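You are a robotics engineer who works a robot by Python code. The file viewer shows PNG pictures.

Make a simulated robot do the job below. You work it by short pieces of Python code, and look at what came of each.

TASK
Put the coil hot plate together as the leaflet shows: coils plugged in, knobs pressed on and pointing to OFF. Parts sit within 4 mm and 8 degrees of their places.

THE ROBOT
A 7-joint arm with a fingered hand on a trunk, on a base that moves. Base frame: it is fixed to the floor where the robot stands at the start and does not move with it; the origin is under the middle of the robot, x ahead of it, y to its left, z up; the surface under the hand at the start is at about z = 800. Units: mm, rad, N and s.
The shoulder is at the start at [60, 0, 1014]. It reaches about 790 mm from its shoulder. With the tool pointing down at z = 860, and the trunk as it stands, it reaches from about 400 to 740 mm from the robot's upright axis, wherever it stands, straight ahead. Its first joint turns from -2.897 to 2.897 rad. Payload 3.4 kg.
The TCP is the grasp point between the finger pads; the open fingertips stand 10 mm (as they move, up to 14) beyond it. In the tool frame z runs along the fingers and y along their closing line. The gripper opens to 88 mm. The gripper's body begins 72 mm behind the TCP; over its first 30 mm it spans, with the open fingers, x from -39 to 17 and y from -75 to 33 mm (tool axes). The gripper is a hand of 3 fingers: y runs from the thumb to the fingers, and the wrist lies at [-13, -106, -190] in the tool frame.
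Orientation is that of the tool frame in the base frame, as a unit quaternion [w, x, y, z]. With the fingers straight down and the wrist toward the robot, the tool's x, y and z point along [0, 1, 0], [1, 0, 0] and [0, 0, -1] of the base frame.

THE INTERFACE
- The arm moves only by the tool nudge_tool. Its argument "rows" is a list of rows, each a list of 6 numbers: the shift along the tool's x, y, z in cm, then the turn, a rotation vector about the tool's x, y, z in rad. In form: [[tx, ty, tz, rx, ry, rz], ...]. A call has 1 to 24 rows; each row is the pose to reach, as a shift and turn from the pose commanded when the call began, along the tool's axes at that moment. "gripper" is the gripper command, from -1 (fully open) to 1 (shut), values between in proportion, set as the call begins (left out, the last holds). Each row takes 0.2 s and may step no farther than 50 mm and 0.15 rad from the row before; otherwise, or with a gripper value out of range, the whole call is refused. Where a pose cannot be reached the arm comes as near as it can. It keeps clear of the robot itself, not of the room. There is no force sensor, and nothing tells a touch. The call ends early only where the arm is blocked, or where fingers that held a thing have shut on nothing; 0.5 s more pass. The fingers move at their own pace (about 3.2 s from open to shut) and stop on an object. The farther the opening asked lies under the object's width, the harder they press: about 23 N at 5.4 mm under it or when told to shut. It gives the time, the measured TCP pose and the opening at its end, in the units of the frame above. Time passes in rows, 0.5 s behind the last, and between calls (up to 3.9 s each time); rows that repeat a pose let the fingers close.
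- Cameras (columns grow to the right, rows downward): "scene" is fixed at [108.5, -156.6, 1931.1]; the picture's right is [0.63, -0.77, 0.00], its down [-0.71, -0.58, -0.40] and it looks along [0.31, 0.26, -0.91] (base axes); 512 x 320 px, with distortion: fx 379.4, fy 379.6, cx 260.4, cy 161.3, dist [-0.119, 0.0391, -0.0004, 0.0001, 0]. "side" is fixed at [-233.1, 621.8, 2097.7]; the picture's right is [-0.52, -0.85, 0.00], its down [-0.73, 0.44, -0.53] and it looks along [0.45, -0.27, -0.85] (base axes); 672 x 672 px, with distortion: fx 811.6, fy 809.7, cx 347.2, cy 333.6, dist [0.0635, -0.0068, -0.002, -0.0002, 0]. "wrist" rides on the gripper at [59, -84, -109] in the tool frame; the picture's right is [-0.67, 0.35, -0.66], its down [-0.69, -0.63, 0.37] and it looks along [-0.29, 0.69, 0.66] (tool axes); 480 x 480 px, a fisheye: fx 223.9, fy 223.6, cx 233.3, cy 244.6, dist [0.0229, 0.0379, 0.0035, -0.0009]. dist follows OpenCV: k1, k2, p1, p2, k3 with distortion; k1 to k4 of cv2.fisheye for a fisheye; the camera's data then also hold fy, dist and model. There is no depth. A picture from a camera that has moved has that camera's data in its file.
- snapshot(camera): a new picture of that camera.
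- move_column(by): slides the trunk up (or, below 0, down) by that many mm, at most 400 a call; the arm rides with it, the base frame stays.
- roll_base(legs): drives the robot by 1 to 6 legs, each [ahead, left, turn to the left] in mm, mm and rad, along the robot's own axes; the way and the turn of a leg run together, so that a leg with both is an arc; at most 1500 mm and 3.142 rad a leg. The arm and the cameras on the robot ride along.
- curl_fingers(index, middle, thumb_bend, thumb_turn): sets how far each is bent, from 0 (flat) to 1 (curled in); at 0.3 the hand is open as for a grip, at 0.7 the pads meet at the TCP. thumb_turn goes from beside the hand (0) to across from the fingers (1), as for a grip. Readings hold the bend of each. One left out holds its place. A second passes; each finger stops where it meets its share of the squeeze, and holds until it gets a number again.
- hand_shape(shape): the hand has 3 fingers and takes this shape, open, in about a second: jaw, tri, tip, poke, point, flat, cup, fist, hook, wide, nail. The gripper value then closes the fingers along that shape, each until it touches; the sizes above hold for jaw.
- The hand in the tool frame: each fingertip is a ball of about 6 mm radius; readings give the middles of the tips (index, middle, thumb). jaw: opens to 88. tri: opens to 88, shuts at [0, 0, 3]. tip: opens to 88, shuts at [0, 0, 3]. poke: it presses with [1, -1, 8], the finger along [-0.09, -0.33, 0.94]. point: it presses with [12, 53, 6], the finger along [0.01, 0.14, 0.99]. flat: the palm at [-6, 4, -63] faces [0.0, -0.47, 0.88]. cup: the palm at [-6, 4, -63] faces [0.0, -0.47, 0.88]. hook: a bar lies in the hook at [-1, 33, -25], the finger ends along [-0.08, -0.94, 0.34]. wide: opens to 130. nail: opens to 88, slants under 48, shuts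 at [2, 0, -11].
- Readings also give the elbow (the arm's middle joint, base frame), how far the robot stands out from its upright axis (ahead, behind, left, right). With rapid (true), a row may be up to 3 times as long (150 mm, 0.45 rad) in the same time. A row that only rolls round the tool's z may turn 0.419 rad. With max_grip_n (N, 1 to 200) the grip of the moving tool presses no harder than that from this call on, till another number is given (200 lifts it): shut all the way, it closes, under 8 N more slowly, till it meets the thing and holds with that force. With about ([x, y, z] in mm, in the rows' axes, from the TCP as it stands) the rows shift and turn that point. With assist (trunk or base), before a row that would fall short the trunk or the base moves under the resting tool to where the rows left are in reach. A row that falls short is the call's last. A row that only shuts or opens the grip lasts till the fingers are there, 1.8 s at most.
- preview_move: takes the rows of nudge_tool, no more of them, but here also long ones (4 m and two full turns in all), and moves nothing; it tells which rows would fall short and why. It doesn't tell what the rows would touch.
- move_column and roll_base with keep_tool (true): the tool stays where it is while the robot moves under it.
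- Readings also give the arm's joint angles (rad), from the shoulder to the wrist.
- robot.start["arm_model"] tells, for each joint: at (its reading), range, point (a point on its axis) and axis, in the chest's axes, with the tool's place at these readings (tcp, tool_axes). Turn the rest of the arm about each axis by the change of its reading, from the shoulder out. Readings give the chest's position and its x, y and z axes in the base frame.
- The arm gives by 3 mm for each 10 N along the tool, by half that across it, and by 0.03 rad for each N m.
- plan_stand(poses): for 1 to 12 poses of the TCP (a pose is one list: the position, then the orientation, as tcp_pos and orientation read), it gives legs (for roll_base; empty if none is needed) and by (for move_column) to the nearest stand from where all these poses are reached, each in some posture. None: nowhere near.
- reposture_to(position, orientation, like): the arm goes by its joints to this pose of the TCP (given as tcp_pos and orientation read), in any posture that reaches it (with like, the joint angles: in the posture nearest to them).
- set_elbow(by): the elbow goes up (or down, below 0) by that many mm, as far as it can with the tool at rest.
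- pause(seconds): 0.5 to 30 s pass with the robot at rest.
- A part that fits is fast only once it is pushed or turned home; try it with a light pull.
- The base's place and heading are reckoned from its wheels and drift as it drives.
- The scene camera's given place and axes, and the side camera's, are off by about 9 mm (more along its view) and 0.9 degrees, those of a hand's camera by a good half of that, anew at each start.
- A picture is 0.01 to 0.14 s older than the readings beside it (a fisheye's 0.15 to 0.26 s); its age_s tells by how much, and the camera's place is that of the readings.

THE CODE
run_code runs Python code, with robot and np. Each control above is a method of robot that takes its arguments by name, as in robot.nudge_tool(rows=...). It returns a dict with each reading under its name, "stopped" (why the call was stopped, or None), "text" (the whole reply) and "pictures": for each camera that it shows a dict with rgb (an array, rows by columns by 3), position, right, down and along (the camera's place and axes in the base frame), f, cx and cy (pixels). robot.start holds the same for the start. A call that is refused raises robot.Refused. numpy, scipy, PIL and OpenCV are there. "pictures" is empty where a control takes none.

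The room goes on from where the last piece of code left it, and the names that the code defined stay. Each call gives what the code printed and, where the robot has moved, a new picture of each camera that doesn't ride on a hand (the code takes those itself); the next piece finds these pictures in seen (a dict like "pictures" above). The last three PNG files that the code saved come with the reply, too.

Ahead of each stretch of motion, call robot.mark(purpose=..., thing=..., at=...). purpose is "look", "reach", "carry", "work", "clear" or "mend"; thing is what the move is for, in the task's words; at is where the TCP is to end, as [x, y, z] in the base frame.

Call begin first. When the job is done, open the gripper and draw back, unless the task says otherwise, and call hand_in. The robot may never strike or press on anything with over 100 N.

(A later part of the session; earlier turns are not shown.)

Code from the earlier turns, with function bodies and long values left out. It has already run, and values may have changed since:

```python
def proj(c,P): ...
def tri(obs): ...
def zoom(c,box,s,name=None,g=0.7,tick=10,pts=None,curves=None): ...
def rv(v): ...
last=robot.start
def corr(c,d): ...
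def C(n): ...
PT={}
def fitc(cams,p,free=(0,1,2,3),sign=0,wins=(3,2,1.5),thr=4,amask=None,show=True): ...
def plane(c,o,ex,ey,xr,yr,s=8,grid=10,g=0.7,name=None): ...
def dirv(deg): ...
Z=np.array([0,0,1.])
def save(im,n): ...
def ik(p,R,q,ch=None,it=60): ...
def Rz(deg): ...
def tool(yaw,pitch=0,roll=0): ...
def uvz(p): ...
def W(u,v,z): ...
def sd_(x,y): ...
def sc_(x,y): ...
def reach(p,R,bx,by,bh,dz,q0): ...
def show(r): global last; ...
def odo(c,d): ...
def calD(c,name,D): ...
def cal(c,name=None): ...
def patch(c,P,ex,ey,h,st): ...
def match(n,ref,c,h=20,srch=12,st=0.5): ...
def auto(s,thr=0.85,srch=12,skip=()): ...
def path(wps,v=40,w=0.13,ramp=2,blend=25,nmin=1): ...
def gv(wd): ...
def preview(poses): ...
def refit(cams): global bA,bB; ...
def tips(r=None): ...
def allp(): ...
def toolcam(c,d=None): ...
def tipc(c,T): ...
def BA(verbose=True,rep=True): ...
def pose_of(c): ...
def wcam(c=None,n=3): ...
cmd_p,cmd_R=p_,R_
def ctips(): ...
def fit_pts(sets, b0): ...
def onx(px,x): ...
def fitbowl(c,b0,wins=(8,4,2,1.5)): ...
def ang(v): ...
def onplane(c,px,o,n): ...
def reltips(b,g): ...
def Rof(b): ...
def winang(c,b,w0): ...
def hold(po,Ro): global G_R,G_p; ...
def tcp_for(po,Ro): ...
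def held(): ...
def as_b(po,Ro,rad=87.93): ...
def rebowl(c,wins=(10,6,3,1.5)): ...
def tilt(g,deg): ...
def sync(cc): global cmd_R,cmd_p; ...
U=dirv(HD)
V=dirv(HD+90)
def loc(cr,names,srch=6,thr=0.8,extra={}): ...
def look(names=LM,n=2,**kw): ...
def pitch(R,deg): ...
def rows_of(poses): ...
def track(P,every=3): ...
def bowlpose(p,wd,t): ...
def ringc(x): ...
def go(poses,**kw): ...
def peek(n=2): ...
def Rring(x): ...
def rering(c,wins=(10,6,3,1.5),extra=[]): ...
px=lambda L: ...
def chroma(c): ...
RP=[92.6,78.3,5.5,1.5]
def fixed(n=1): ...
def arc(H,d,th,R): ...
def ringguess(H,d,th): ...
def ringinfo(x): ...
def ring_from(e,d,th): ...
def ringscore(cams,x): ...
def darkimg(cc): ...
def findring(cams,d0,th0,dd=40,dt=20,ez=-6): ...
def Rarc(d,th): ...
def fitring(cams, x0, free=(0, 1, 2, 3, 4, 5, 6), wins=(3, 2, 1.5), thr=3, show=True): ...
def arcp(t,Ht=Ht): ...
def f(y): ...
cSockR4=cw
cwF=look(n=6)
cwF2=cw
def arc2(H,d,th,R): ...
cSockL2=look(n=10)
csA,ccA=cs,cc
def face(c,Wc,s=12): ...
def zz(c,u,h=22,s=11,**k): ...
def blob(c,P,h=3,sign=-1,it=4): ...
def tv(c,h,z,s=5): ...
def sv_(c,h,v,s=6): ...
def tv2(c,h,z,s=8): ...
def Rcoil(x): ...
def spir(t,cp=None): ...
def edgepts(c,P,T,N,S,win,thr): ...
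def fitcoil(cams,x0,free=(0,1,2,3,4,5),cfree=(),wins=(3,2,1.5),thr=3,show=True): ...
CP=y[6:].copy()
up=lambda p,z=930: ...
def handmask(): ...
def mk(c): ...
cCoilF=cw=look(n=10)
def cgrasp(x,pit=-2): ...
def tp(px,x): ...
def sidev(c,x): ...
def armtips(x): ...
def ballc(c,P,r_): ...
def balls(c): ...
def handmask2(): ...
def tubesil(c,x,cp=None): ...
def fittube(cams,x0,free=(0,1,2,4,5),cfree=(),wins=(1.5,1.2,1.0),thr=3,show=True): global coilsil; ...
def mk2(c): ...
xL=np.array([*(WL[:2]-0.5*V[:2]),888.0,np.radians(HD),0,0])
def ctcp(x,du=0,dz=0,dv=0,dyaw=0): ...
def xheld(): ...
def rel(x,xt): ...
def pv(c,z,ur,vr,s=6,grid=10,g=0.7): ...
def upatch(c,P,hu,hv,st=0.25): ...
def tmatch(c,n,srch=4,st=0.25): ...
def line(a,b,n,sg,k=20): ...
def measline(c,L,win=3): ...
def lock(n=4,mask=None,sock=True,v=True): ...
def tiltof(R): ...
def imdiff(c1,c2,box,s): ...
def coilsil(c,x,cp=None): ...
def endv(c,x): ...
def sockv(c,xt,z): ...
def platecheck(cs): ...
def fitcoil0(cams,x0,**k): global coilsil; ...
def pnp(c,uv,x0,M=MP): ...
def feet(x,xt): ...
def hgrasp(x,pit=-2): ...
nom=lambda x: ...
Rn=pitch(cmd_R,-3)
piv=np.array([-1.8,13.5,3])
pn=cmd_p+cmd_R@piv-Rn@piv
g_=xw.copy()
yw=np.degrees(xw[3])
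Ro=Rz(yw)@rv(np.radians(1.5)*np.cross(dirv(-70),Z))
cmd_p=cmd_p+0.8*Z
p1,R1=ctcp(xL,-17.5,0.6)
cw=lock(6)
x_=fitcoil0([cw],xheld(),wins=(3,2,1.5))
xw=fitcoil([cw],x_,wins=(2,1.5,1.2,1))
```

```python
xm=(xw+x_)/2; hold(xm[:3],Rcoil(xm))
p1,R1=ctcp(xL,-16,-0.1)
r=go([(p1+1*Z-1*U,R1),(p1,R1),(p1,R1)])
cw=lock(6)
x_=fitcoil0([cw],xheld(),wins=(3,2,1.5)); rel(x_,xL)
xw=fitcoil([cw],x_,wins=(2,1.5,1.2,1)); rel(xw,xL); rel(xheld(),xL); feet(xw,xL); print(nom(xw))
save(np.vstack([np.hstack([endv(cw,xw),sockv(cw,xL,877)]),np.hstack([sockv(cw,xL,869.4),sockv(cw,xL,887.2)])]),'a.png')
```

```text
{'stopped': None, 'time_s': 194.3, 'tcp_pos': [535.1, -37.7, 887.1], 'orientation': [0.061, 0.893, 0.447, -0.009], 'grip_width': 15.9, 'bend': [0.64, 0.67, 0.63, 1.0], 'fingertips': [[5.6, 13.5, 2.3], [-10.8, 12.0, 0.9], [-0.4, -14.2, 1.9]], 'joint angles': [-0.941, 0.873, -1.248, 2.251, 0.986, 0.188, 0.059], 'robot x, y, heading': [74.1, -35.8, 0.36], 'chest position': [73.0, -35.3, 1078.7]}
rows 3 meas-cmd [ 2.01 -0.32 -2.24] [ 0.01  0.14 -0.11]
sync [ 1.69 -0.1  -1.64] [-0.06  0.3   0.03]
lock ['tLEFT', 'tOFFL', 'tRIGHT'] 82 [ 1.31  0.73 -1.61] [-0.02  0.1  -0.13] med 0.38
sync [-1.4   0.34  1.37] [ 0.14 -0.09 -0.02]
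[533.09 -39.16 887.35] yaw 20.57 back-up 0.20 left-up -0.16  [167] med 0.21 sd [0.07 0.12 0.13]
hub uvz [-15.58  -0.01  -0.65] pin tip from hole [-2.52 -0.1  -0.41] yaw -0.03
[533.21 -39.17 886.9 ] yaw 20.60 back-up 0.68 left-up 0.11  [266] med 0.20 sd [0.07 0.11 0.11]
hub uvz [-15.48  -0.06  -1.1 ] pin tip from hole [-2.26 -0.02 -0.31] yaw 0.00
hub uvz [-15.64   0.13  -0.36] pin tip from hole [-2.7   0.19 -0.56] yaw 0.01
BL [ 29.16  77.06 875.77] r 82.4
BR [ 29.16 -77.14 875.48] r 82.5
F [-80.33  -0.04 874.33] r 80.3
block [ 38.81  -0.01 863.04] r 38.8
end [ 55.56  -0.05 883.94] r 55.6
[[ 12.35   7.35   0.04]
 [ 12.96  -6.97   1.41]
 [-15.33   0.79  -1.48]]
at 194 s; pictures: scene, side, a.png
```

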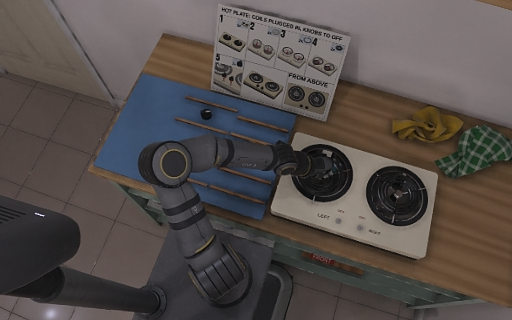

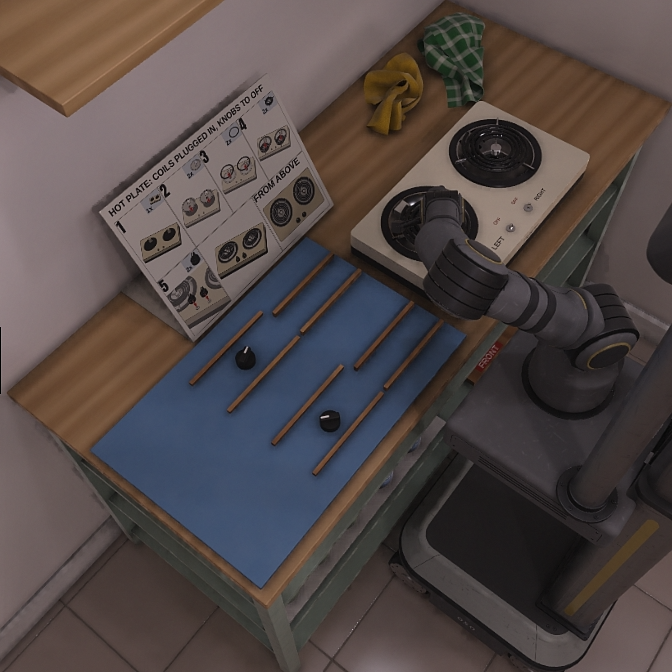

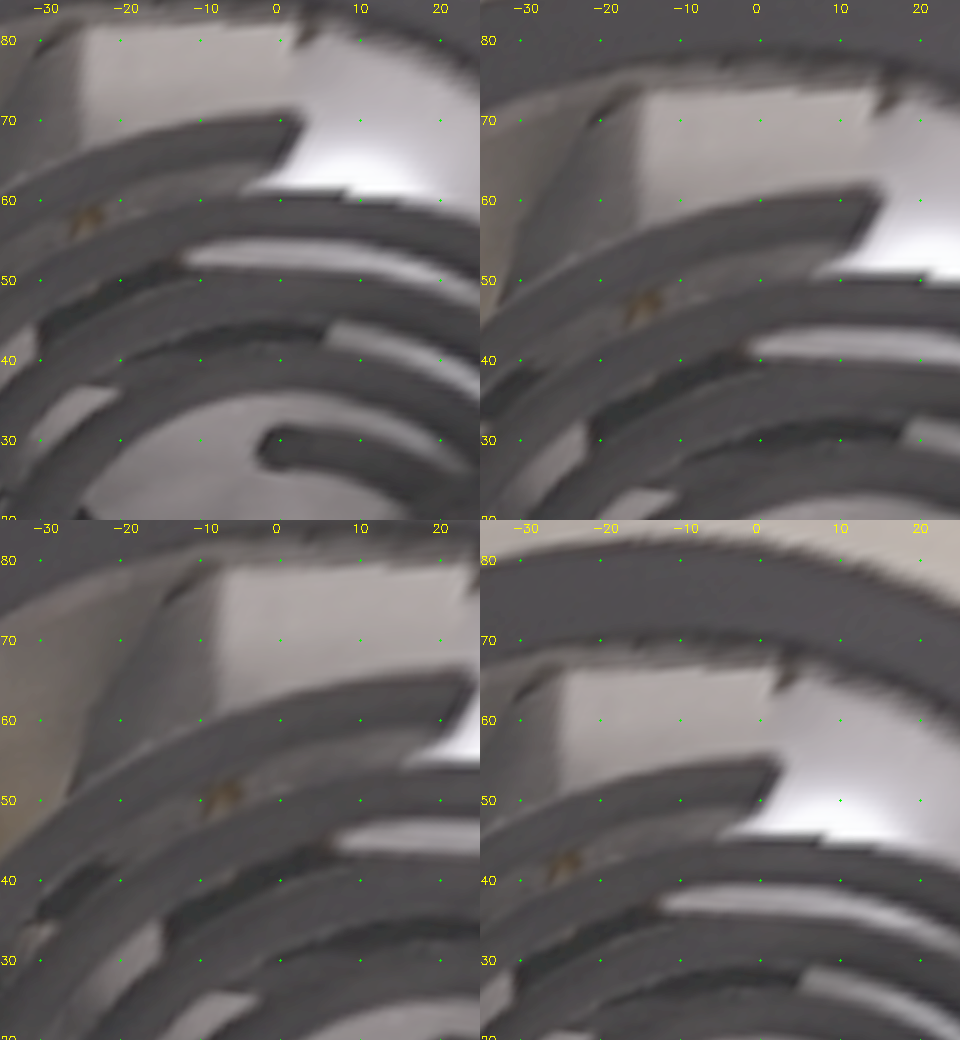

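```python
xm=(xw+x_)/2; hold(xm[:3],Rcoil(xm))
robot.mark(purpose='work',thing='coil',at=[float(v) for v in ctcp(xL)[0]])
p0=cmd_p.copy(); R1=cmd_R.copy()
r=go([(p0+k*U-0.4*V+0.6*Z,R1) for k in (1.5,3.5,5.5,7.3,7.8)])
cw=lock(6); xw=fitcoil([cw],xheld(),wins=(3,2,1.5,1.2,1)); rel(xw,xL); rel(xheld(),xL); print(nom(xw))
e=uvz(xw[:3]-xL[:3])
if e[0]>-10.3:
    p0=cmd_p.copy(); R1=cmd_R.copy(); D=-e[0]+3.5
    r=go([(p0+k*D*U-min(k*3,1)*0.7*e[1]*V,R1) for k in (0.17,0.38,0.58,0.78,0.93,1,1)])
    cw=lock(6); g_=xheld(); g_[:3]-=1*U
    xw=fitcoil([cw],g_,wins=(3,2,1.5,1.2,1)); rel(xw,xL); rel(xheld(),xL); print(nom(xw))
cs,cc=fixed(4); platecheck(cs)
fitring([cs,cc,cw],[548.8,-33.7,876,*RP,0,0],free=(0,1,2,7,8),wins=(3,2,1.5))
save(np.vstack([np.hstack([endv(cw,xw),sockv(cw,xL,877)]),np.hstack([sockv(cw,xL,869.4),sockv(cw,xL,887.2)])]),'a.png')
zoom(cw,(70,150,330,420),3.7,'c.png',tick=0,g=0.5)
```

```text
{'stopped': None, 'time_s': 195.6, 'tcp_pos': [540.7, -35.7, 887.9], 'orientation': [0.061, 0.892, 0.447, -0.009], 'grip_width': 15.9, 'bend': [0.64, 0.66, 0.63, 1.0], 'fingertips': [[5.6, 13.5, 2.3], [-10.8, 12.0, 0.9], [-0.4, -14.2, 1.9]], 'joint angles': [-0.935, 0.894, -1.25, 2.227, 0.983, 0.209, 0.073], 'robot x, y, heading': [74.1, -35.8, 0.36], 'chest position': [73.1, -35.3, 1078.7]}
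rows 5 meas-cmd [-0.13 -0.93 -1.78] [-0.08 -0.07 -0.07]
sync [ 0.5  -0.94 -1.6 ] [-0.1  -0.11 -0.01]
lock ['tLEFT', 'tOFFL', 'tOFFR', 'tRIGHT'] 65 [ 0.9  -0.25  0.44] [ 0.14 -0.12 -0.03] med 0.34
sync [-0.13 -1.08  0.62] [-0.07  0.05 -0.16]
[540.9  -38.55 886.73] yaw 20.32 back-up 0.50 left-up 0.62  [295] med 0.20 sd [0.06 0.11 0.1 ]
hub uvz [-8.06 -2.19 -1.27] pin tip from hole [ 5.1  -2.32 -0.68] yaw -0.28
hub uvz [-8.11 -2.46 -1.24] pin tip from hole [ 5.04 -2.74 -0.72] yaw -0.18
[[ 12.59   7.23  -0.04]
 [ 13.22  -7.09   1.38]
 [-15.05   0.6   -1.87]]
{'stopped': None, 'time_s': 197.3, 'tcp_pos': [549.4, -31.6, 889.1], 'orientation': [0.064, 0.893, 0.445, -0.009], 'grip_width': 15.9, 'bend': [0.66, 0.66, 0.63, 1.0], 'fingertips': [[5.1, 11.9, 3.0], [-8.9, 12.7, 2.2], [-1.3, -14.2, 1.9]], 'joint angles': [-0.929, 0.941, -1.253, 2.182, 0.979, 0.248, 0.108], 'robot x, y, heading': [74.0, -35.9, 0.36], 'chest position': [73.0, -34.6, 1079.9]}
rows 7 meas-cmd [-2.08 -0.31  0.4 ] [-0.21 -0.18 -0.16]
sync [-1.91 -0.2   0.48] [-0.12  0.05  0.07]
lock ['tLEFT', 'tOFFL', 'tOFFR', 'tRIGHT'] 56 [ 0.19 -0.74 -0.97] [0.07 0.1  0.02] med 0.32
sync [0.1  0.88 0.74] [0.09 0.08 0.  ]
[548.19 -33.51 887.31] yaw 20.47 back-up 0.30 left-up 0.65  [301] med 0.28 sd [0.06 0.13 0.12]
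hub uvz [ 0.54 -0.04 -0.69] pin tip from hole [13.64  0.03 -0.33] yaw -0.13
hub uvz [ 1.99  0.34 -0.03] pin tip from hole [15.09  0.16  0.33] yaw -0.11
[[ 12.78   8.85   0.6 ]
 [ 13.38  -5.47   2.01]
 [-14.87   2.26  -1.26]]
plate [] 610.8 611.0 610.8
[549.22 -33.39 876.4   92.6   78.3    5.5    1.5 ] [0.03 0.22] 1069 med 0.27 bias -0.14 sd [0.05 0.05 0.08]
at 197 s; pictures: scene, side, a.png, c.png
```

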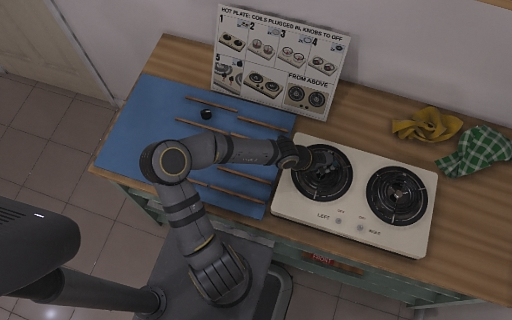

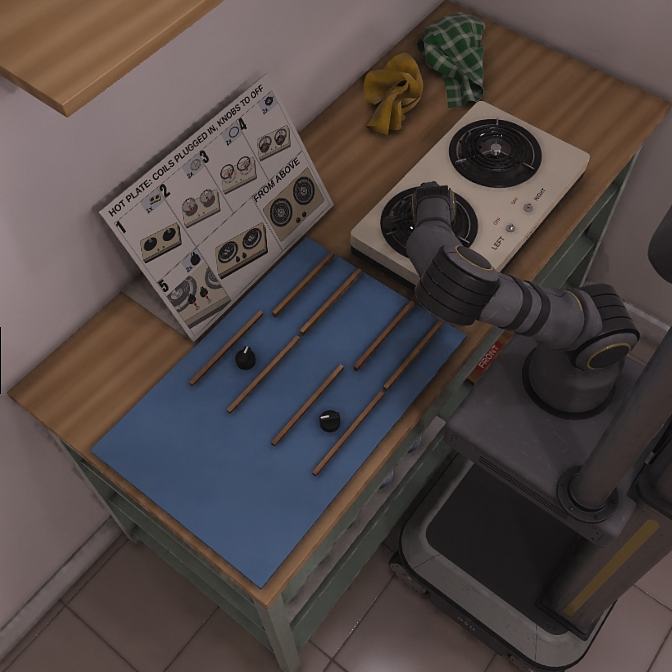

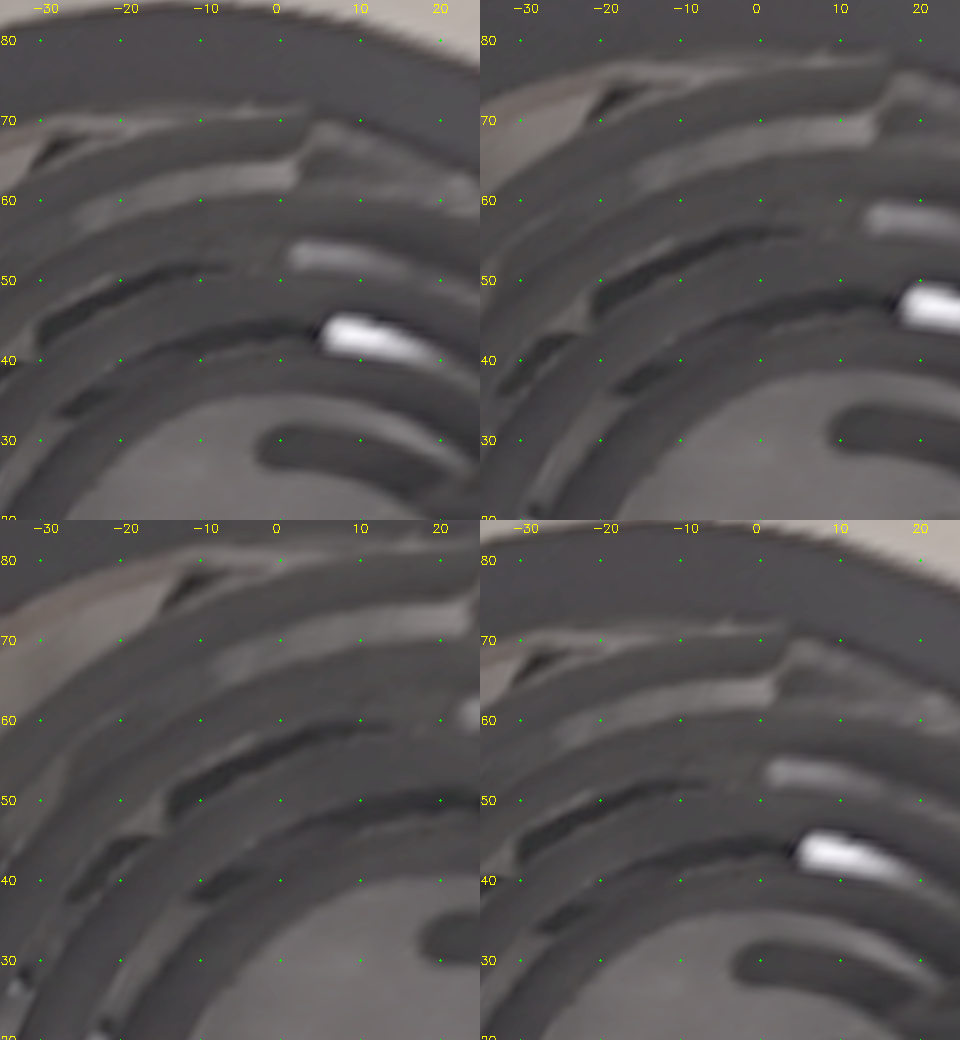

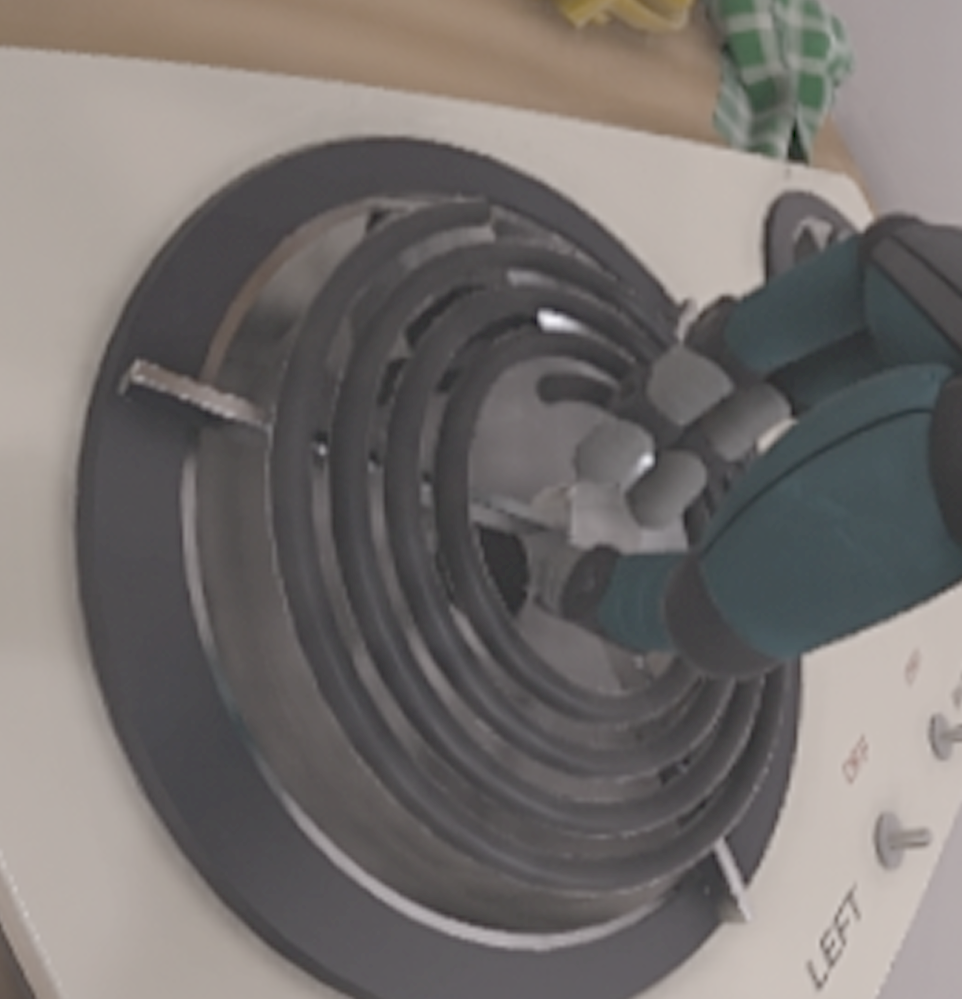

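```python
xin=xw.copy(); cw1,cs1,cc1=cw,cs,cc
p1=cmd_p.copy(); R1=cmd_R.copy()
r=go([(p1-k*U-1*Z,R1) for k in (3,5.5,7.3,8,8)],gripper=1,max_grip_n=8)
cw=lock(6); xw=fitcoil([cw],xin,wins=(3,2,1.5,1.2,1)); rel(xw,xL); rel(xheld(),xL); print('hand',uvz(cmd_p-p1)); print(armtips(xw)); cs,cc=fixed(6)
save(np.hstack([zoom(cw1,(70,150,330,420),2.5,tick=0,g=0.5),zoom(cw,(70,150,330,420),2.5,tick=0,g=0.5)]),'c.png')
save(imdiff(cc1,cc,(283,135,363,215),10),'a.png')
kN=np.array([321,331,828.]); kF=np.array([500,398,828.])
def kv(c,k,z,s=7): return plane(c,[k[0],k[1],z],-V,U,(-35,35),(-35,35),s,grid=10,g=0.45)
save(np.vstack([np.hstack([kv(c,k,841) for c in (cs,cc)]) for k in (kN,kF)]),'b.png')
```

```text
{'stopped': None, 'time_s': 198.5, 'tcp_pos': [547.0, -33.0, 889.4], 'orientation': [0.064, 0.892, 0.448, -0.006], 'grip_width': 15.6, 'bend': [0.63, 0.64, 0.63, 1.0], 'fingertips': [[5.9, 14.4, 3.5], [-9.4, 12.9, 2.2], [-0.1, -13.1, 2.0]], 'joint angles': [-0.935, 0.908, -1.251, 2.208, 0.981, 0.215, 0.089], 'robot x, y, heading': [74.2, -35.7, 0.36], 'chest position': [74.0, -35.0, 1079.4]}
rows 5 meas-cmd [4.82 0.43 0.48] [-0.03 -0.59  0.15]
sync [5.39 0.66 1.27] [-0.14 -0.44  0.21]
lock ['tLEFT', 'tOFFL', 'tOFFR', 'tRIGHT'] 50 [1.22 0.71 0.46] [-0.27  0.06 -0.48] med 0.26
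sync [ 0.14 -0.96  0.24] [ 0.22 -0.51 -0.05]
[548.46 -35.76 886.31] yaw 21.19 back-up 0.33 left-up -2.89  [176] med 0.28 sd [0.11 0.18 0.14]
hub uvz [-0.   -2.24 -1.69] pin tip from hole [13.11 -2.48 -1.27] yaw 0.59
hub uvz [-0.9  -1.89  0.48] pin tip from hole [12.48 -1.96  1.91] yaw 0.06
hand [-2.93 -2.22  0.51]
[[ 12.71   7.35   1.45]
 [ 11.68  -7.94   3.27]
 [-14.59   0.35   1.35]]
at 199 s; pictures: scene, side, c.png, a.png, b.png
```

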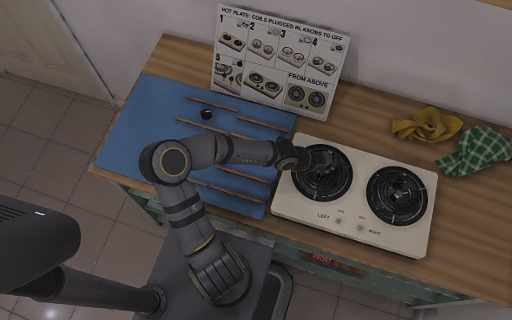

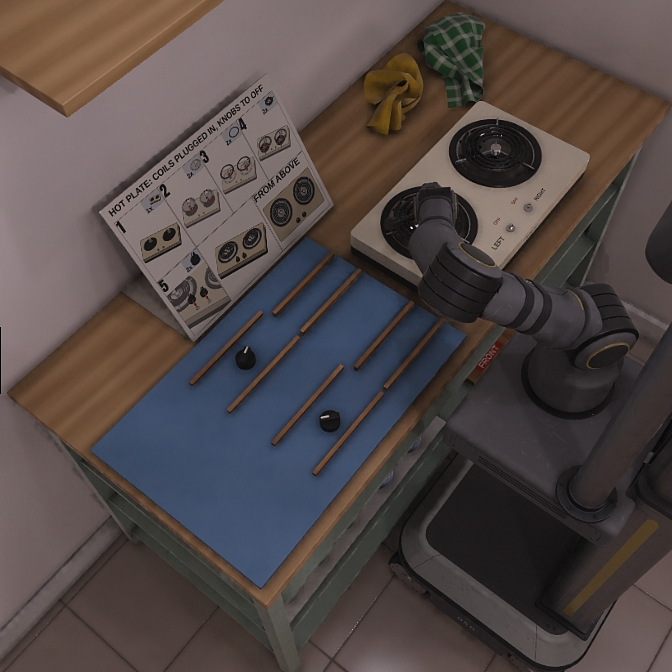

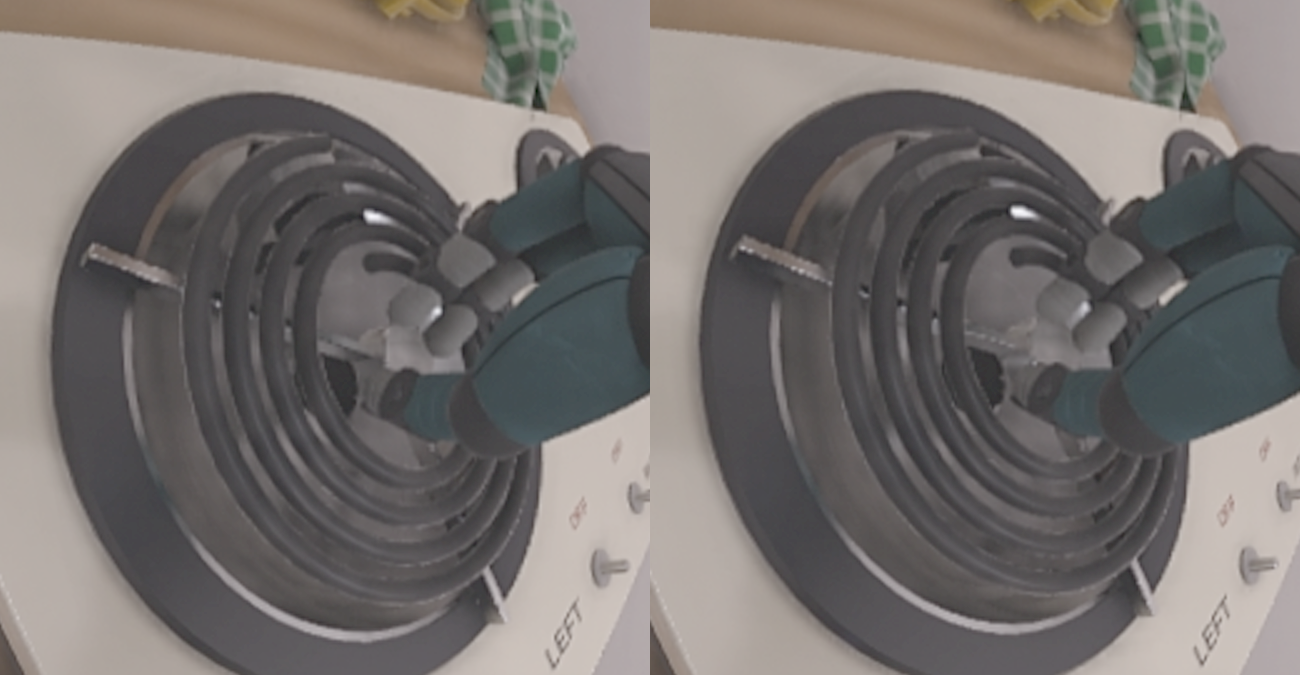

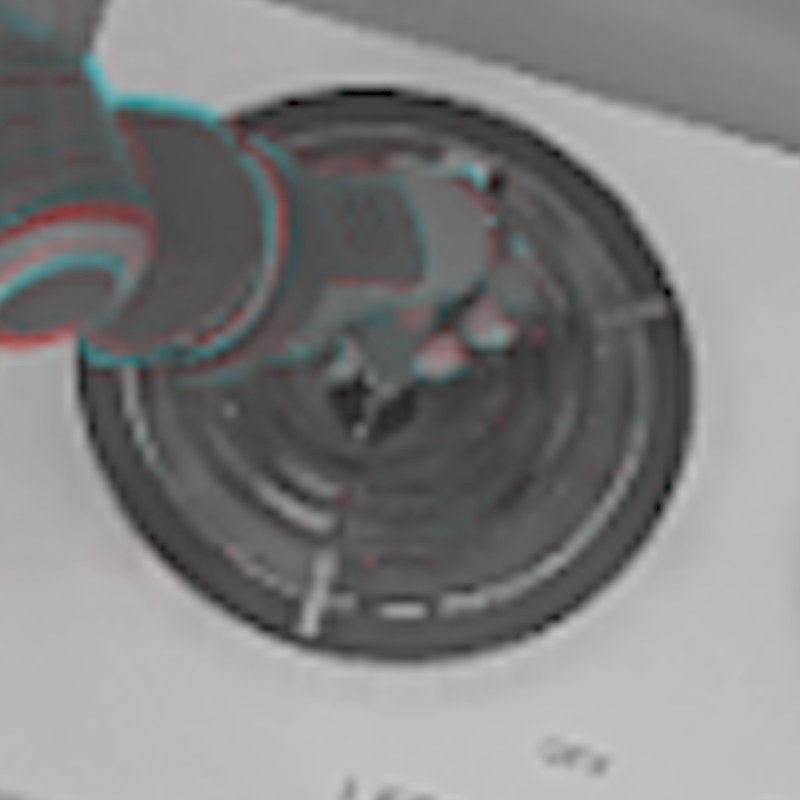

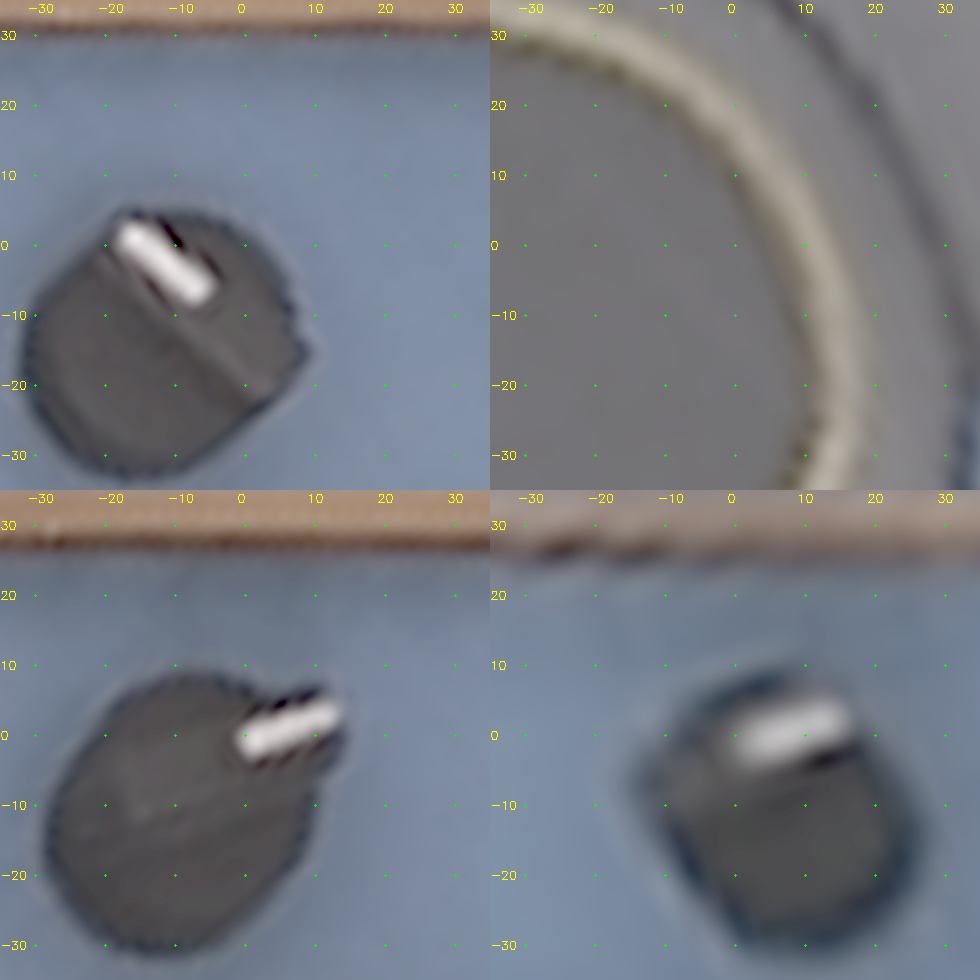

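```python
csB,ccB=cs,cc
def marker(c,P,h=14):
    u=proj(c,P); k=int(h*c['f']/np.linalg.norm(c['position']-P))+3; x0,y0=int(u[0])-k,int(u[1])-k
    I=c['rgb'][max(y0,0):y0+2*k+1,max(x0,0):x0+2*k+1].astype(float); g=np.minimum(I[...,0],I[...,2]); t=(g.max()+np.percentile(g,10))/2
    w=np.clip(g-t,0,None); Y,X=np.mgrid[:w.shape[0],:w.shape[1]]; px=np.stack([X+max(x0,0),Y+max(y0,0)],-1)[w>0].astype(float); w=w[w>0]
    m=(px*w[:,None]).sum(0)/w.sum(); Q=np.array([onplane(c,q,P,Z)[:2] for q in px]); mq=(Q*w[:,None]).sum(0)/w.sum(); Cq=((Q-mq).T*w)@(Q-mq)/w.sum(); ev,evec=np.linalg.eigh(Cq)
    return m,np.degrees(np.arctan(evec[1,1]/evec[0,1]))
mk_={}
for nm,P,cams in (('N0',[318,337,838],[csA,cwF,C('w9') if False else cwF]),('F0',[500,390,838],[csA,ccA,cwF,cwF2,cCoilF]),('N1',[314,340,839],[csB]),('F1',[504,392,839],[csB,ccB])):
    o=[marker(c,np.array(P,float)) for c in cams]; print(nm,[round(a,1) for _,a in o])
    if len(cams)>1: p,res=tri([(c,m) for c,(m,_) in zip(cams,o)]); print(p,res); mk_[nm]=p
kF0=mk_['F0']-8*dirv(-46); kN0=mk_['N0']-8*dirv(70)
def kv(c,k,z,d,s=7): return plane(c,[k[0],k[1],z],dirv(d-90),dirv(d),(-28,28),(-28,28),s,grid=10,g=0.4)
zt=mk_['F0'][2]
save(np.vstack([np.hstack([kv(c,k,z,d,6) for z in (zt,826,808.5)]) for c,k,d in ((cwF,kN0,70),(cwF2,kF0,-46),(cwF,kF0,-46))]),'a.png')
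def ks(c,k,s=9):
    d=ang(k-c['position']); print(d,np.degrees(np.arctan2(c['position'][2]-825,np.linalg.norm((k-c['position'])[:2])))); return plane(c,[k[0],k[1],0],dirv(d-90),Z,(-28,28),(785,860),s,grid=10,g=0.4)
save(np.hstack([ks(cwF,kF0),ks(cCoilF,kF0)]),'b.png')
```

```text
N0 [np.float64(70.7), np.float64(70.1), np.float64(70.1)]
[310.85 339.72 838.79] [array([ 0., -0.]), array([-0.,  0.]), array([-0.,  0.])]
F0 [np.float64(-51.1), np.float64(-51.5), np.float64(-48.6), np.float64(-50.5), np.float64(-49.9)]
[501.41 389.86 837.57] [array([-0.1, -0.3]), array([ 0.1, -0. ]), array([-0.2, -0.5]), array([-0.7,  1.1]), array([0.7, 0. ])]
N1 [np.float64(69.6)]
F1 [np.float64(-50.0), np.float64(-51.6)]
[505.02 392.36 836.97] [array([0.1, 0.1]), array([ 0. , -0.1])]
-7.234214653399918 36.30277985347585
88.53418721032857 46.4060620479847
at 199 s; pictures: a.png, b.png
```

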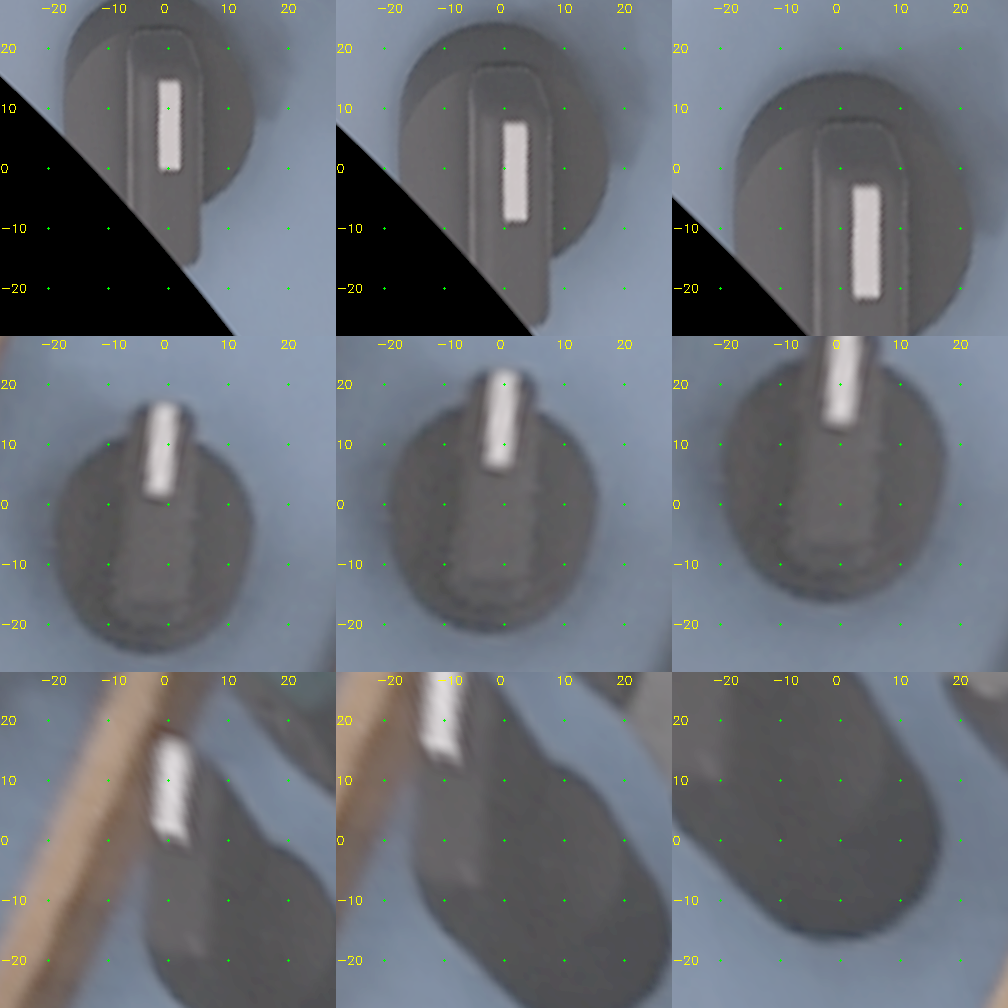

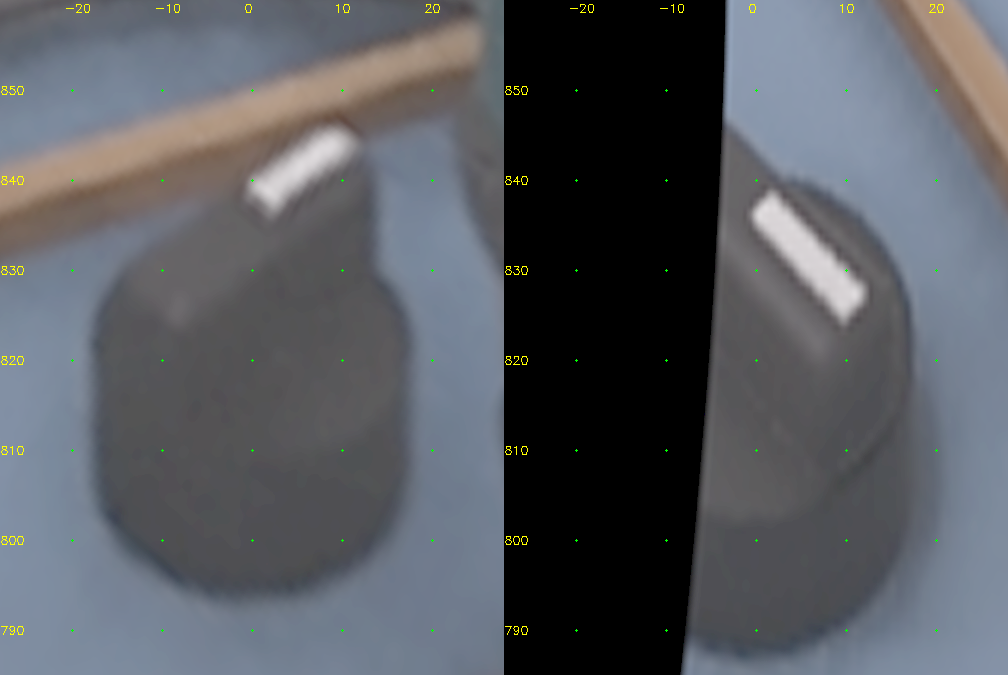

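```python
sh={}
for nm,ob in (('L',[(cSockL2,(227.6,394.6)),(cSockR4,(148.1,439.8))]),('R',[(cSockL2,(276.2,446)),(cSockR4,(240.3,386.4))])):
    p,res=tri([(c,np.array(u)) for c,u in ob]); print(nm,uvz(p),res); sh[nm]=p
    w_=fitc([cSockL2,cSockR4,csA,C('w0'),C('w1')],[*PT['sh'+nm][:2],874,9.2],free=(0,1,2,3),sign=1,wins=(2,1.5),thr=2); print(uvz(w_[:3]))
KP=np.array([17.7,13.3,29.2,1.2,16.2,1.85])  # R, body height, ridge top, marker from,to, half width ; origin at bottom centre
def knobsil(c,x,kp=None):
    kp=KP if kp is None else kp
    Ro=Rcoil(x); o=Ro.T@(c['position']-x[:3]); az=np.arctan2(o[1],o[0]); half=np.arccos(min(kp[0]/np.hypot(*o[:2]),0.99)); P=[];T=[];N=[];S=[]
    def cir(a,z): n=np.stack([np.cos(a),np.sin(a),0*a],-1); P.append(kp[0]*n+z*Z);T.append(np.cross(Z,n));N.append(n);S.append(1+0*a)
    cir(az+np.linspace(-half,half,50),0); cir(az+np.linspace(half,2*np.pi-half,50),kp[1])
    for sg in (1,-1):
        n=dirv(np.degrees(az+sg*half)); zs=np.linspace(0.1,0.9,10)*kp[1]; P.append(kp[0]*n+zs[:,None]*Z);T.append(np.tile(Z,(10,1)));N.append(np.tile(n,(10,1)));S.append(np.ones(10))
        us=np.linspace(kp[3]+1.5,kp[4]-1.5,16); P.append(np.stack([us,0*us+sg*kp[5],0*us+kp[2]],-1));T.append(np.tile([1.,0,0],(16,1)));N.append(np.tile([0,sg,0.],(16,1)));S.append(-np.ones(16))
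        vs=np.linspace(-0.7,0.7,4); P.append(np.stack([0*vs+kp[4 if sg>0 else 3],vs,0*vs+kp[2]],-1));T.append(np.tile([0,1.,0],(4,1)));N.append(np.tile([sg,0,0.],(4,1)));S.append(-np.ones(4))
    P,T,N=[np.vstack(k)@Ro.T for k in (P,T,N)]
    return P+x[:3],T,N,np.concatenate(S)
def fitknob(cams,x0,free=(0,1,2,3),**k):
    global coilsil,CP
    keep=coilsil,CP; coilsil,CP=knobsil,KP
    try: return fitcoil(cams,x0,free=free,**k)
    finally: coilsil,CP=keep
y=fitknob([csA,ccA,cwF,cCoilF,cwF2],np.array([495.9,396.6,808.3,np.radians(-50),0,0]),cfree=range(6))
y2=fitknob([csA,cwF],np.array([308,331.5,y[2],np.radians(70),0,0]),free=(0,1,3),cfree=range(6),wins=(4,3,2,1.5))
KP=y[6:].copy()
xkF=fitknob([csB,ccB],np.array([499.5,399.1,y[2],np.radians(-50.5),0,0]),free=(0,1,3))
xkN=fitknob([csB],np.array([313,334,y[2],np.radians(70),0,0]),free=(0,1,3))
save(np.hstack([zz(cwF,proj(cwF,y[:3]+14*Z),32,8,g=0.45,tick=0,curves=[knobsil(cwF,y[:6])[0]]),zz(csB,proj(csB,xkN[:3]+14*Z),16,16,g=0.45,tick=0,curves=[knobsil(csB,xkN)[0]])]),'a.png')
```

```text
L [ 372.19 -308.6   887.18] [array([0.1, 0.3]), array([-0.4, -0.1])]
[ 456.87 -158.14  873.3     9.49] [] n [83, 52, 114, 113, 82] med 0.20
[ 372.02 -308.77  873.3 ]
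R [ 372.36 -372.54  886.83] [array([0.2, 0.2]), array([-0.3, -0. ])]
[ 479.27 -217.8   873.33    9.69] [] n [107, 58, 64, 120, 120] med 0.20
[ 372.   -372.5   873.33]
[495.63 395.87 809.57] yaw -50.40 back-up 0.00 left-up 0.00 [17.69 14.58 28.39  1.23 15.62  1.81] [154, 153, 144, 102, 80] med 0.16 sd [0.07 0.05 0.14]
[307.94 331.5  809.57] yaw 70.19 back-up 0.00 left-up 0.00 [17.64 15.28 29.08  1.46 15.78  1.65] [160, 117] med 0.11 sd [0.06 0.1  0.01]
[499.6  398.55 809.57] yaw -50.31 back-up 0.00 left-up 0.00  [151, 152] med 0.10 sd [0.12 0.11 0.02]
[313.24 332.24 809.57] yaw 70.87 back-up 0.00 left-up 0.00  [160] med 0.10 sd [0.12 0.11 0.02]
at 199 s; pictures: a.png
```

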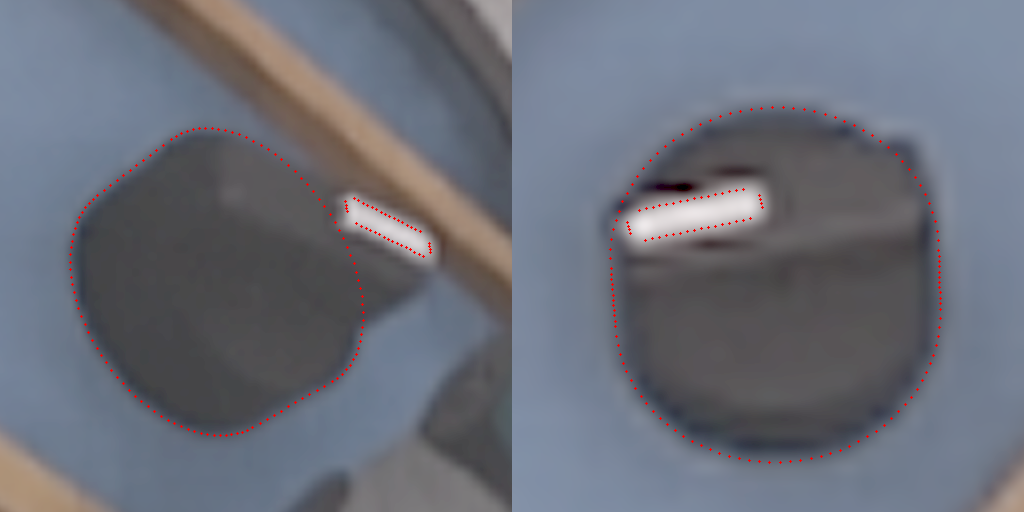

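```python
kL=W(372.1,-308.65,874.0); kR=W(372.1,-372.5,874.0)
def kg(c,yaw): R=tool(yaw,-1); return np.array(c[:3])+11.8*Z-R@[-1.0,0,0],R
def sim(wps,every=4,v=25):
    P=path(wps,v=v,w=0.1,ramp=1,blend=5); q=np.array(last['joint angles']); ch=last['chest position']
    for i,(p,R) in enumerate(P):
        Rb=Rz(20.6); q0=q; q,e=ik(Rb.T@(p-[ch[0],ch[1],0]),Rb.T@R,q,np.array([0,0,ch[2]]),it=15)
        if i%every==0 or e>1 or np.abs(q-q0).max()>0.35: print(p.round(),round(ang(R[:,1])),q,round(e,1))
for yN,yF in ((20,-22),(35,-22)):
    a,Ra=kg(xkN,yN); b,Rb_=kg(kR,yN-49.7); c_,Rc=kg(xkF,yF); d_,Rd=kg(kL,yF+71)
    sim([(up(cmd_p),cmd_R),(up(a,900),Ra),(a,Ra),(up(a,900),Ra),(np.array([500,90,930]),tool((2*yN-49.7)/2-10)),(up(b),Rb_),(b,Rb_),(up(b),Rb_),(np.array([540,90,930]),tool(-20)),(up(c_,900),Rc),(c_,Rc),(up(c_,900),Rc),(np.array([540,100,930]),tool(yF+40)),(up(d_),Rd),(d_,Rd)]); print()
```

```text
[548. -34. 903.] -36 [-0.97  0.9  -1.31  2.22  0.96  0.24  0.09] 0.0
[509.  27. 925.] -27 [-1.33  0.84 -1.48  2.36  0.91  0.28  0.09] 0.0
[455. 111. 918.] -14 [-1.71  0.83 -1.54  2.47  0.92  0.29  0.12] 0.0
[401. 195. 911.] -1 [-1.99  0.87 -1.53  2.46  0.93  0.34  0.19] 0.0
[348. 279. 904.] 12 [-2.13  0.9  -1.45  2.37  0.95  0.37  0.23] 0.0
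[313. 333. 865.] 20 [-2.05  0.91 -1.21  2.25  1.03  0.26  0.2 ] 0.0
[313. 333. 878.] 20 [-2.09  0.92 -1.27  2.26  1.01  0.31  0.21] 0.0
[360. 272. 908.] 11 [-2.08  0.84 -1.45  2.37  0.96  0.34  0.16] 0.0
[420. 194. 917.] 0 [-1.87  0.74 -1.52  2.43  0.94  0.3   0.05] 0.0
[481. 115. 927.] -11 [-1.54  0.67 -1.51  2.37  0.91  0.29 -0.04] 0.0
[496.  22. 930.] -18 [-1.32  0.49 -1.55  2.42  0.87  0.19 -0.22] 0.0
[489. -78. 930.] -23 [-1.04  0.23 -1.57  2.46  0.75  0.06 -0.42] 0.0
[ 484. -152.  930.] -27 [-0.24  0.1  -1.    2.41  0.72  0.03 -0.61] 0.0
[ 482. -177.  930.] -28 [ 0.24  0.1  -0.59  2.37  0.88  0.04 -0.83] 0.0
[ 480. -217.  920.] -30 [ 0.88  0.16 -0.05  2.31  1.49  0.04 -1.53] 0.1
[ 480. -217.  895.] -30 [ 0.53  0.27 -0.42  2.32  2.21  0.15 -2.19] 0.0
[ 480. -217.  902.] -30 [ 0.58  0.24 -0.36  2.32  2.13  0.12 -2.13] 0.0
[ 480. -217.  927.] -30 [ 0.77  0.14 -0.17  2.31  1.14  0.06 -1.17] 0.2
[ 489. -171.  930.] -28 [ 0.07  0.12 -0.74  2.36  0.78  0.04 -0.69] 0.0
[ 494. -147.  930.] -27 [-0.32  0.15 -1.04  2.38  0.7   0.04 -0.53] 0.0
[513. -49. 930.] -24 [-0.96  0.38 -1.4   2.37  0.77  0.13 -0.25] 0.0
[532.  49. 930.] -21 [-1.17  0.67 -1.39  2.24  0.85  0.31 -0.01] 0.0
[533. 147. 924.] -20 [-1.33  0.94 -1.38  2.07  0.86  0.5   0.29] 0.0
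[520. 246. 915.] -21 [-1.42  1.16 -1.38  1.83  0.84  0.71  0.62] 0.0
[507. 345. 905.] -22 [-1.38  1.33 -1.38  1.46  0.8   0.94  0.91] 0.0
[500. 399. 856.] -22 [-1.29  1.49 -1.34  1.16  0.8   1.03  1.12] 0.0
[500. 399. 887.] -22 [-1.3   1.44 -1.37  1.17  0.78  1.07  1.09] 0.0
[511. 314. 909.] -11 [-1.42  1.19 -1.32  1.69  0.85  0.71  0.58] 0.0
[525. 216. 918.] 3 [-1.28  0.73 -1.18  2.05  0.92  0.32 -0.1 ] 0.0
[538. 117. 928.] 16 [-0.52  0.26 -0.62  2.2   1.01  0.15 -0.92] 0.0
[515.  22. 930.] 27 [-0.01  0.15 -0.46  2.3   1.28  0.41 -1.69] 0.0
[484. -73. 930.] 39 [ 0.23  0.21 -0.62  2.25  1.16  0.79 -2.02] 0.0
[ 456. -157.  919.] 49 [ 0.47  0.42 -0.69  2.07  1.09  1.12 -2.31] 0.0

[548. -34. 903.] -36 [-0.97  0.9  -1.31  2.22  0.96  0.24  0.09] 0.0
[509.  27. 925.] -25 [-1.32  0.77 -1.47  2.37  0.9   0.24  0.02] 0.0
[455. 111. 918.] -8 [-1.7   0.68 -1.55  2.5   0.89  0.17 -0.02] 0.0
[401. 195. 911.] 8 [-1.98  0.64 -1.53  2.51  0.9   0.15 -0.03] 0.0
[348. 279. 904.] 24 [-2.06  0.58 -1.38  2.43  0.89  0.12 -0.07] 0.0
[313. 333. 865.] 35 [-1.69  0.5  -0.86  2.33  0.89 -0.07 -0.16] 0.0
[313. 333. 877.] 35 [-1.8   0.51 -0.98  2.33  1.02 -0.02 -0.28] 0.0
[360. 272. 908.] 26 [-1.97  0.47 -1.36  2.44  1.02  0.08 -0.33] 0.0
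[420. 194. 917.] 15 [-1.82  0.37 -1.5   2.48  0.96  0.07 -0.4 ] 0.0
[481. 115. 927.] 4 [-1.45  0.33 -1.44  2.42  0.91  0.11 -0.47] 0.0
[495.  22. 930.] -3 [-1.24  0.16 -1.51  2.45  0.82  0.06 -0.61] 0.0
[489. -78. 930.] -8 [-1.13 -0.05 -1.72  2.46  0.75  0.03 -0.86] 0.0
[ 482. -177.  930.] -13 [-1.2  -0.2  -2.09  2.34  0.59  0.08 -0.94] 0.0
[ 480. -217.  902.] -15 [-1.29 -0.37 -2.27  2.28  0.5   0.01 -0.98] 0.0
[ 493. -146.  930.] -16 [-1.63 -0.11 -2.4   2.37  0.56  0.04 -0.71] 0.0
[ 498. -122.  930.] -16 [-1.97 -0.07 -2.57  2.4   0.18  0.03 -0.24] 48.1
[503. -97. 930.] -17 [-2.   -0.07 -2.57  2.4  -1.14  0.07  1.16] 17.7
[513. -49. 930.] -18 [-2.13 -0.08 -2.53  2.38 -1.34  0.2   1.52] 0.0
[532.  49. 930.] -19 [-2.35 -0.23 -2.39  2.25 -1.33  0.52  1.74] 0.0
[533. 148. 924.] -20 [-2.62 -0.43 -2.34  2.07 -1.34  0.82  1.91] 0.0
[520. 246. 915.] -21 [-2.86 -0.69 -2.27  1.83 -1.4   1.11  2.02] 1.3
[517. 271. 912.] -21 [-2.86 -0.82 -2.17  1.75 -1.48  1.23  2.04] 5.4
[513. 295. 910.] -21 [-2.86 -0.96 -2.06  1.66 -1.58  1.37  2.05] 13.9
[510. 320. 908.] -21 [-2.86 -1.13 -1.93  1.57 -1.72  1.51  2.04] 31.3
[507. 345. 905.] -22 [-2.86 -1.29 -1.81  1.48 -1.86  1.65  2.01] 61.0
[504. 369. 903.] -22 [-2.86 -1.42 -1.7   1.39 -2.    1.75  1.97] 102.2
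[501. 394. 901.] -22 [-2.86 -1.47 -1.65  1.31 -2.08  1.8   1.96] 151.0
[500. 399. 881.] -22 [-2.86 -1.47 -1.69  1.3  -2.07  1.76  1.98] 165.3
[500. 399. 856.] -22 [-2.86 -1.47 -1.75  1.3  -2.07  1.72  2.02] 171.8
[500. 399. 831.] -22 [-2.86 -1.47 -1.81  1.3  -2.06  1.67  2.05] 181.1
[500. 399. 837.] -22 [-2.86 -1.47 -1.79  1.3  -2.06  1.68  2.05] 178.5
[500. 399. 862.] -22 [-2.86 -1.47 -1.73  1.3  -2.07  1.73  2.01] 169.9
[500. 399. 887.] -22 [-2.86 -1.47 -1.68  1.3  -2.07  1.78  1.98] 164.1
[502. 388. 901.] -20 [-2.86 -1.47 -1.64  1.34 -2.08  1.78  1.93] 133.3
[505. 363. 904.] -17 [-2.86 -1.47 -1.63  1.44 -2.09  1.75  1.89] 69.0
[511. 314. 909.] -11 [-2.74 -1.45 -1.61  1.69 -2.09  1.68  1.81] 0.0
[525. 216. 918.] 3 [-2.27 -1.43 -1.55  2.05 -2.09  1.49  1.53] 0.0
[538. 117. 928.] 16 [-1.82 -1.47 -1.48  2.2  -1.99  1.23  1.06] 0.0
[515.  22. 930.] 27 [-1.38 -1.47 -1.46  2.3  -1.73  1.    0.52] 0.0
[484. -73. 930.] 39 [-1.04 -1.47 -1.47  2.25 -1.3   0.93 -0.2 ] 0.0
[ 456. -157.  919.] 49 [-0.89 -1.47 -1.53  2.07 -1.    1.05 -0.8 ] 0.0
at 199 s; pictures: none, as the robot has not moved
```

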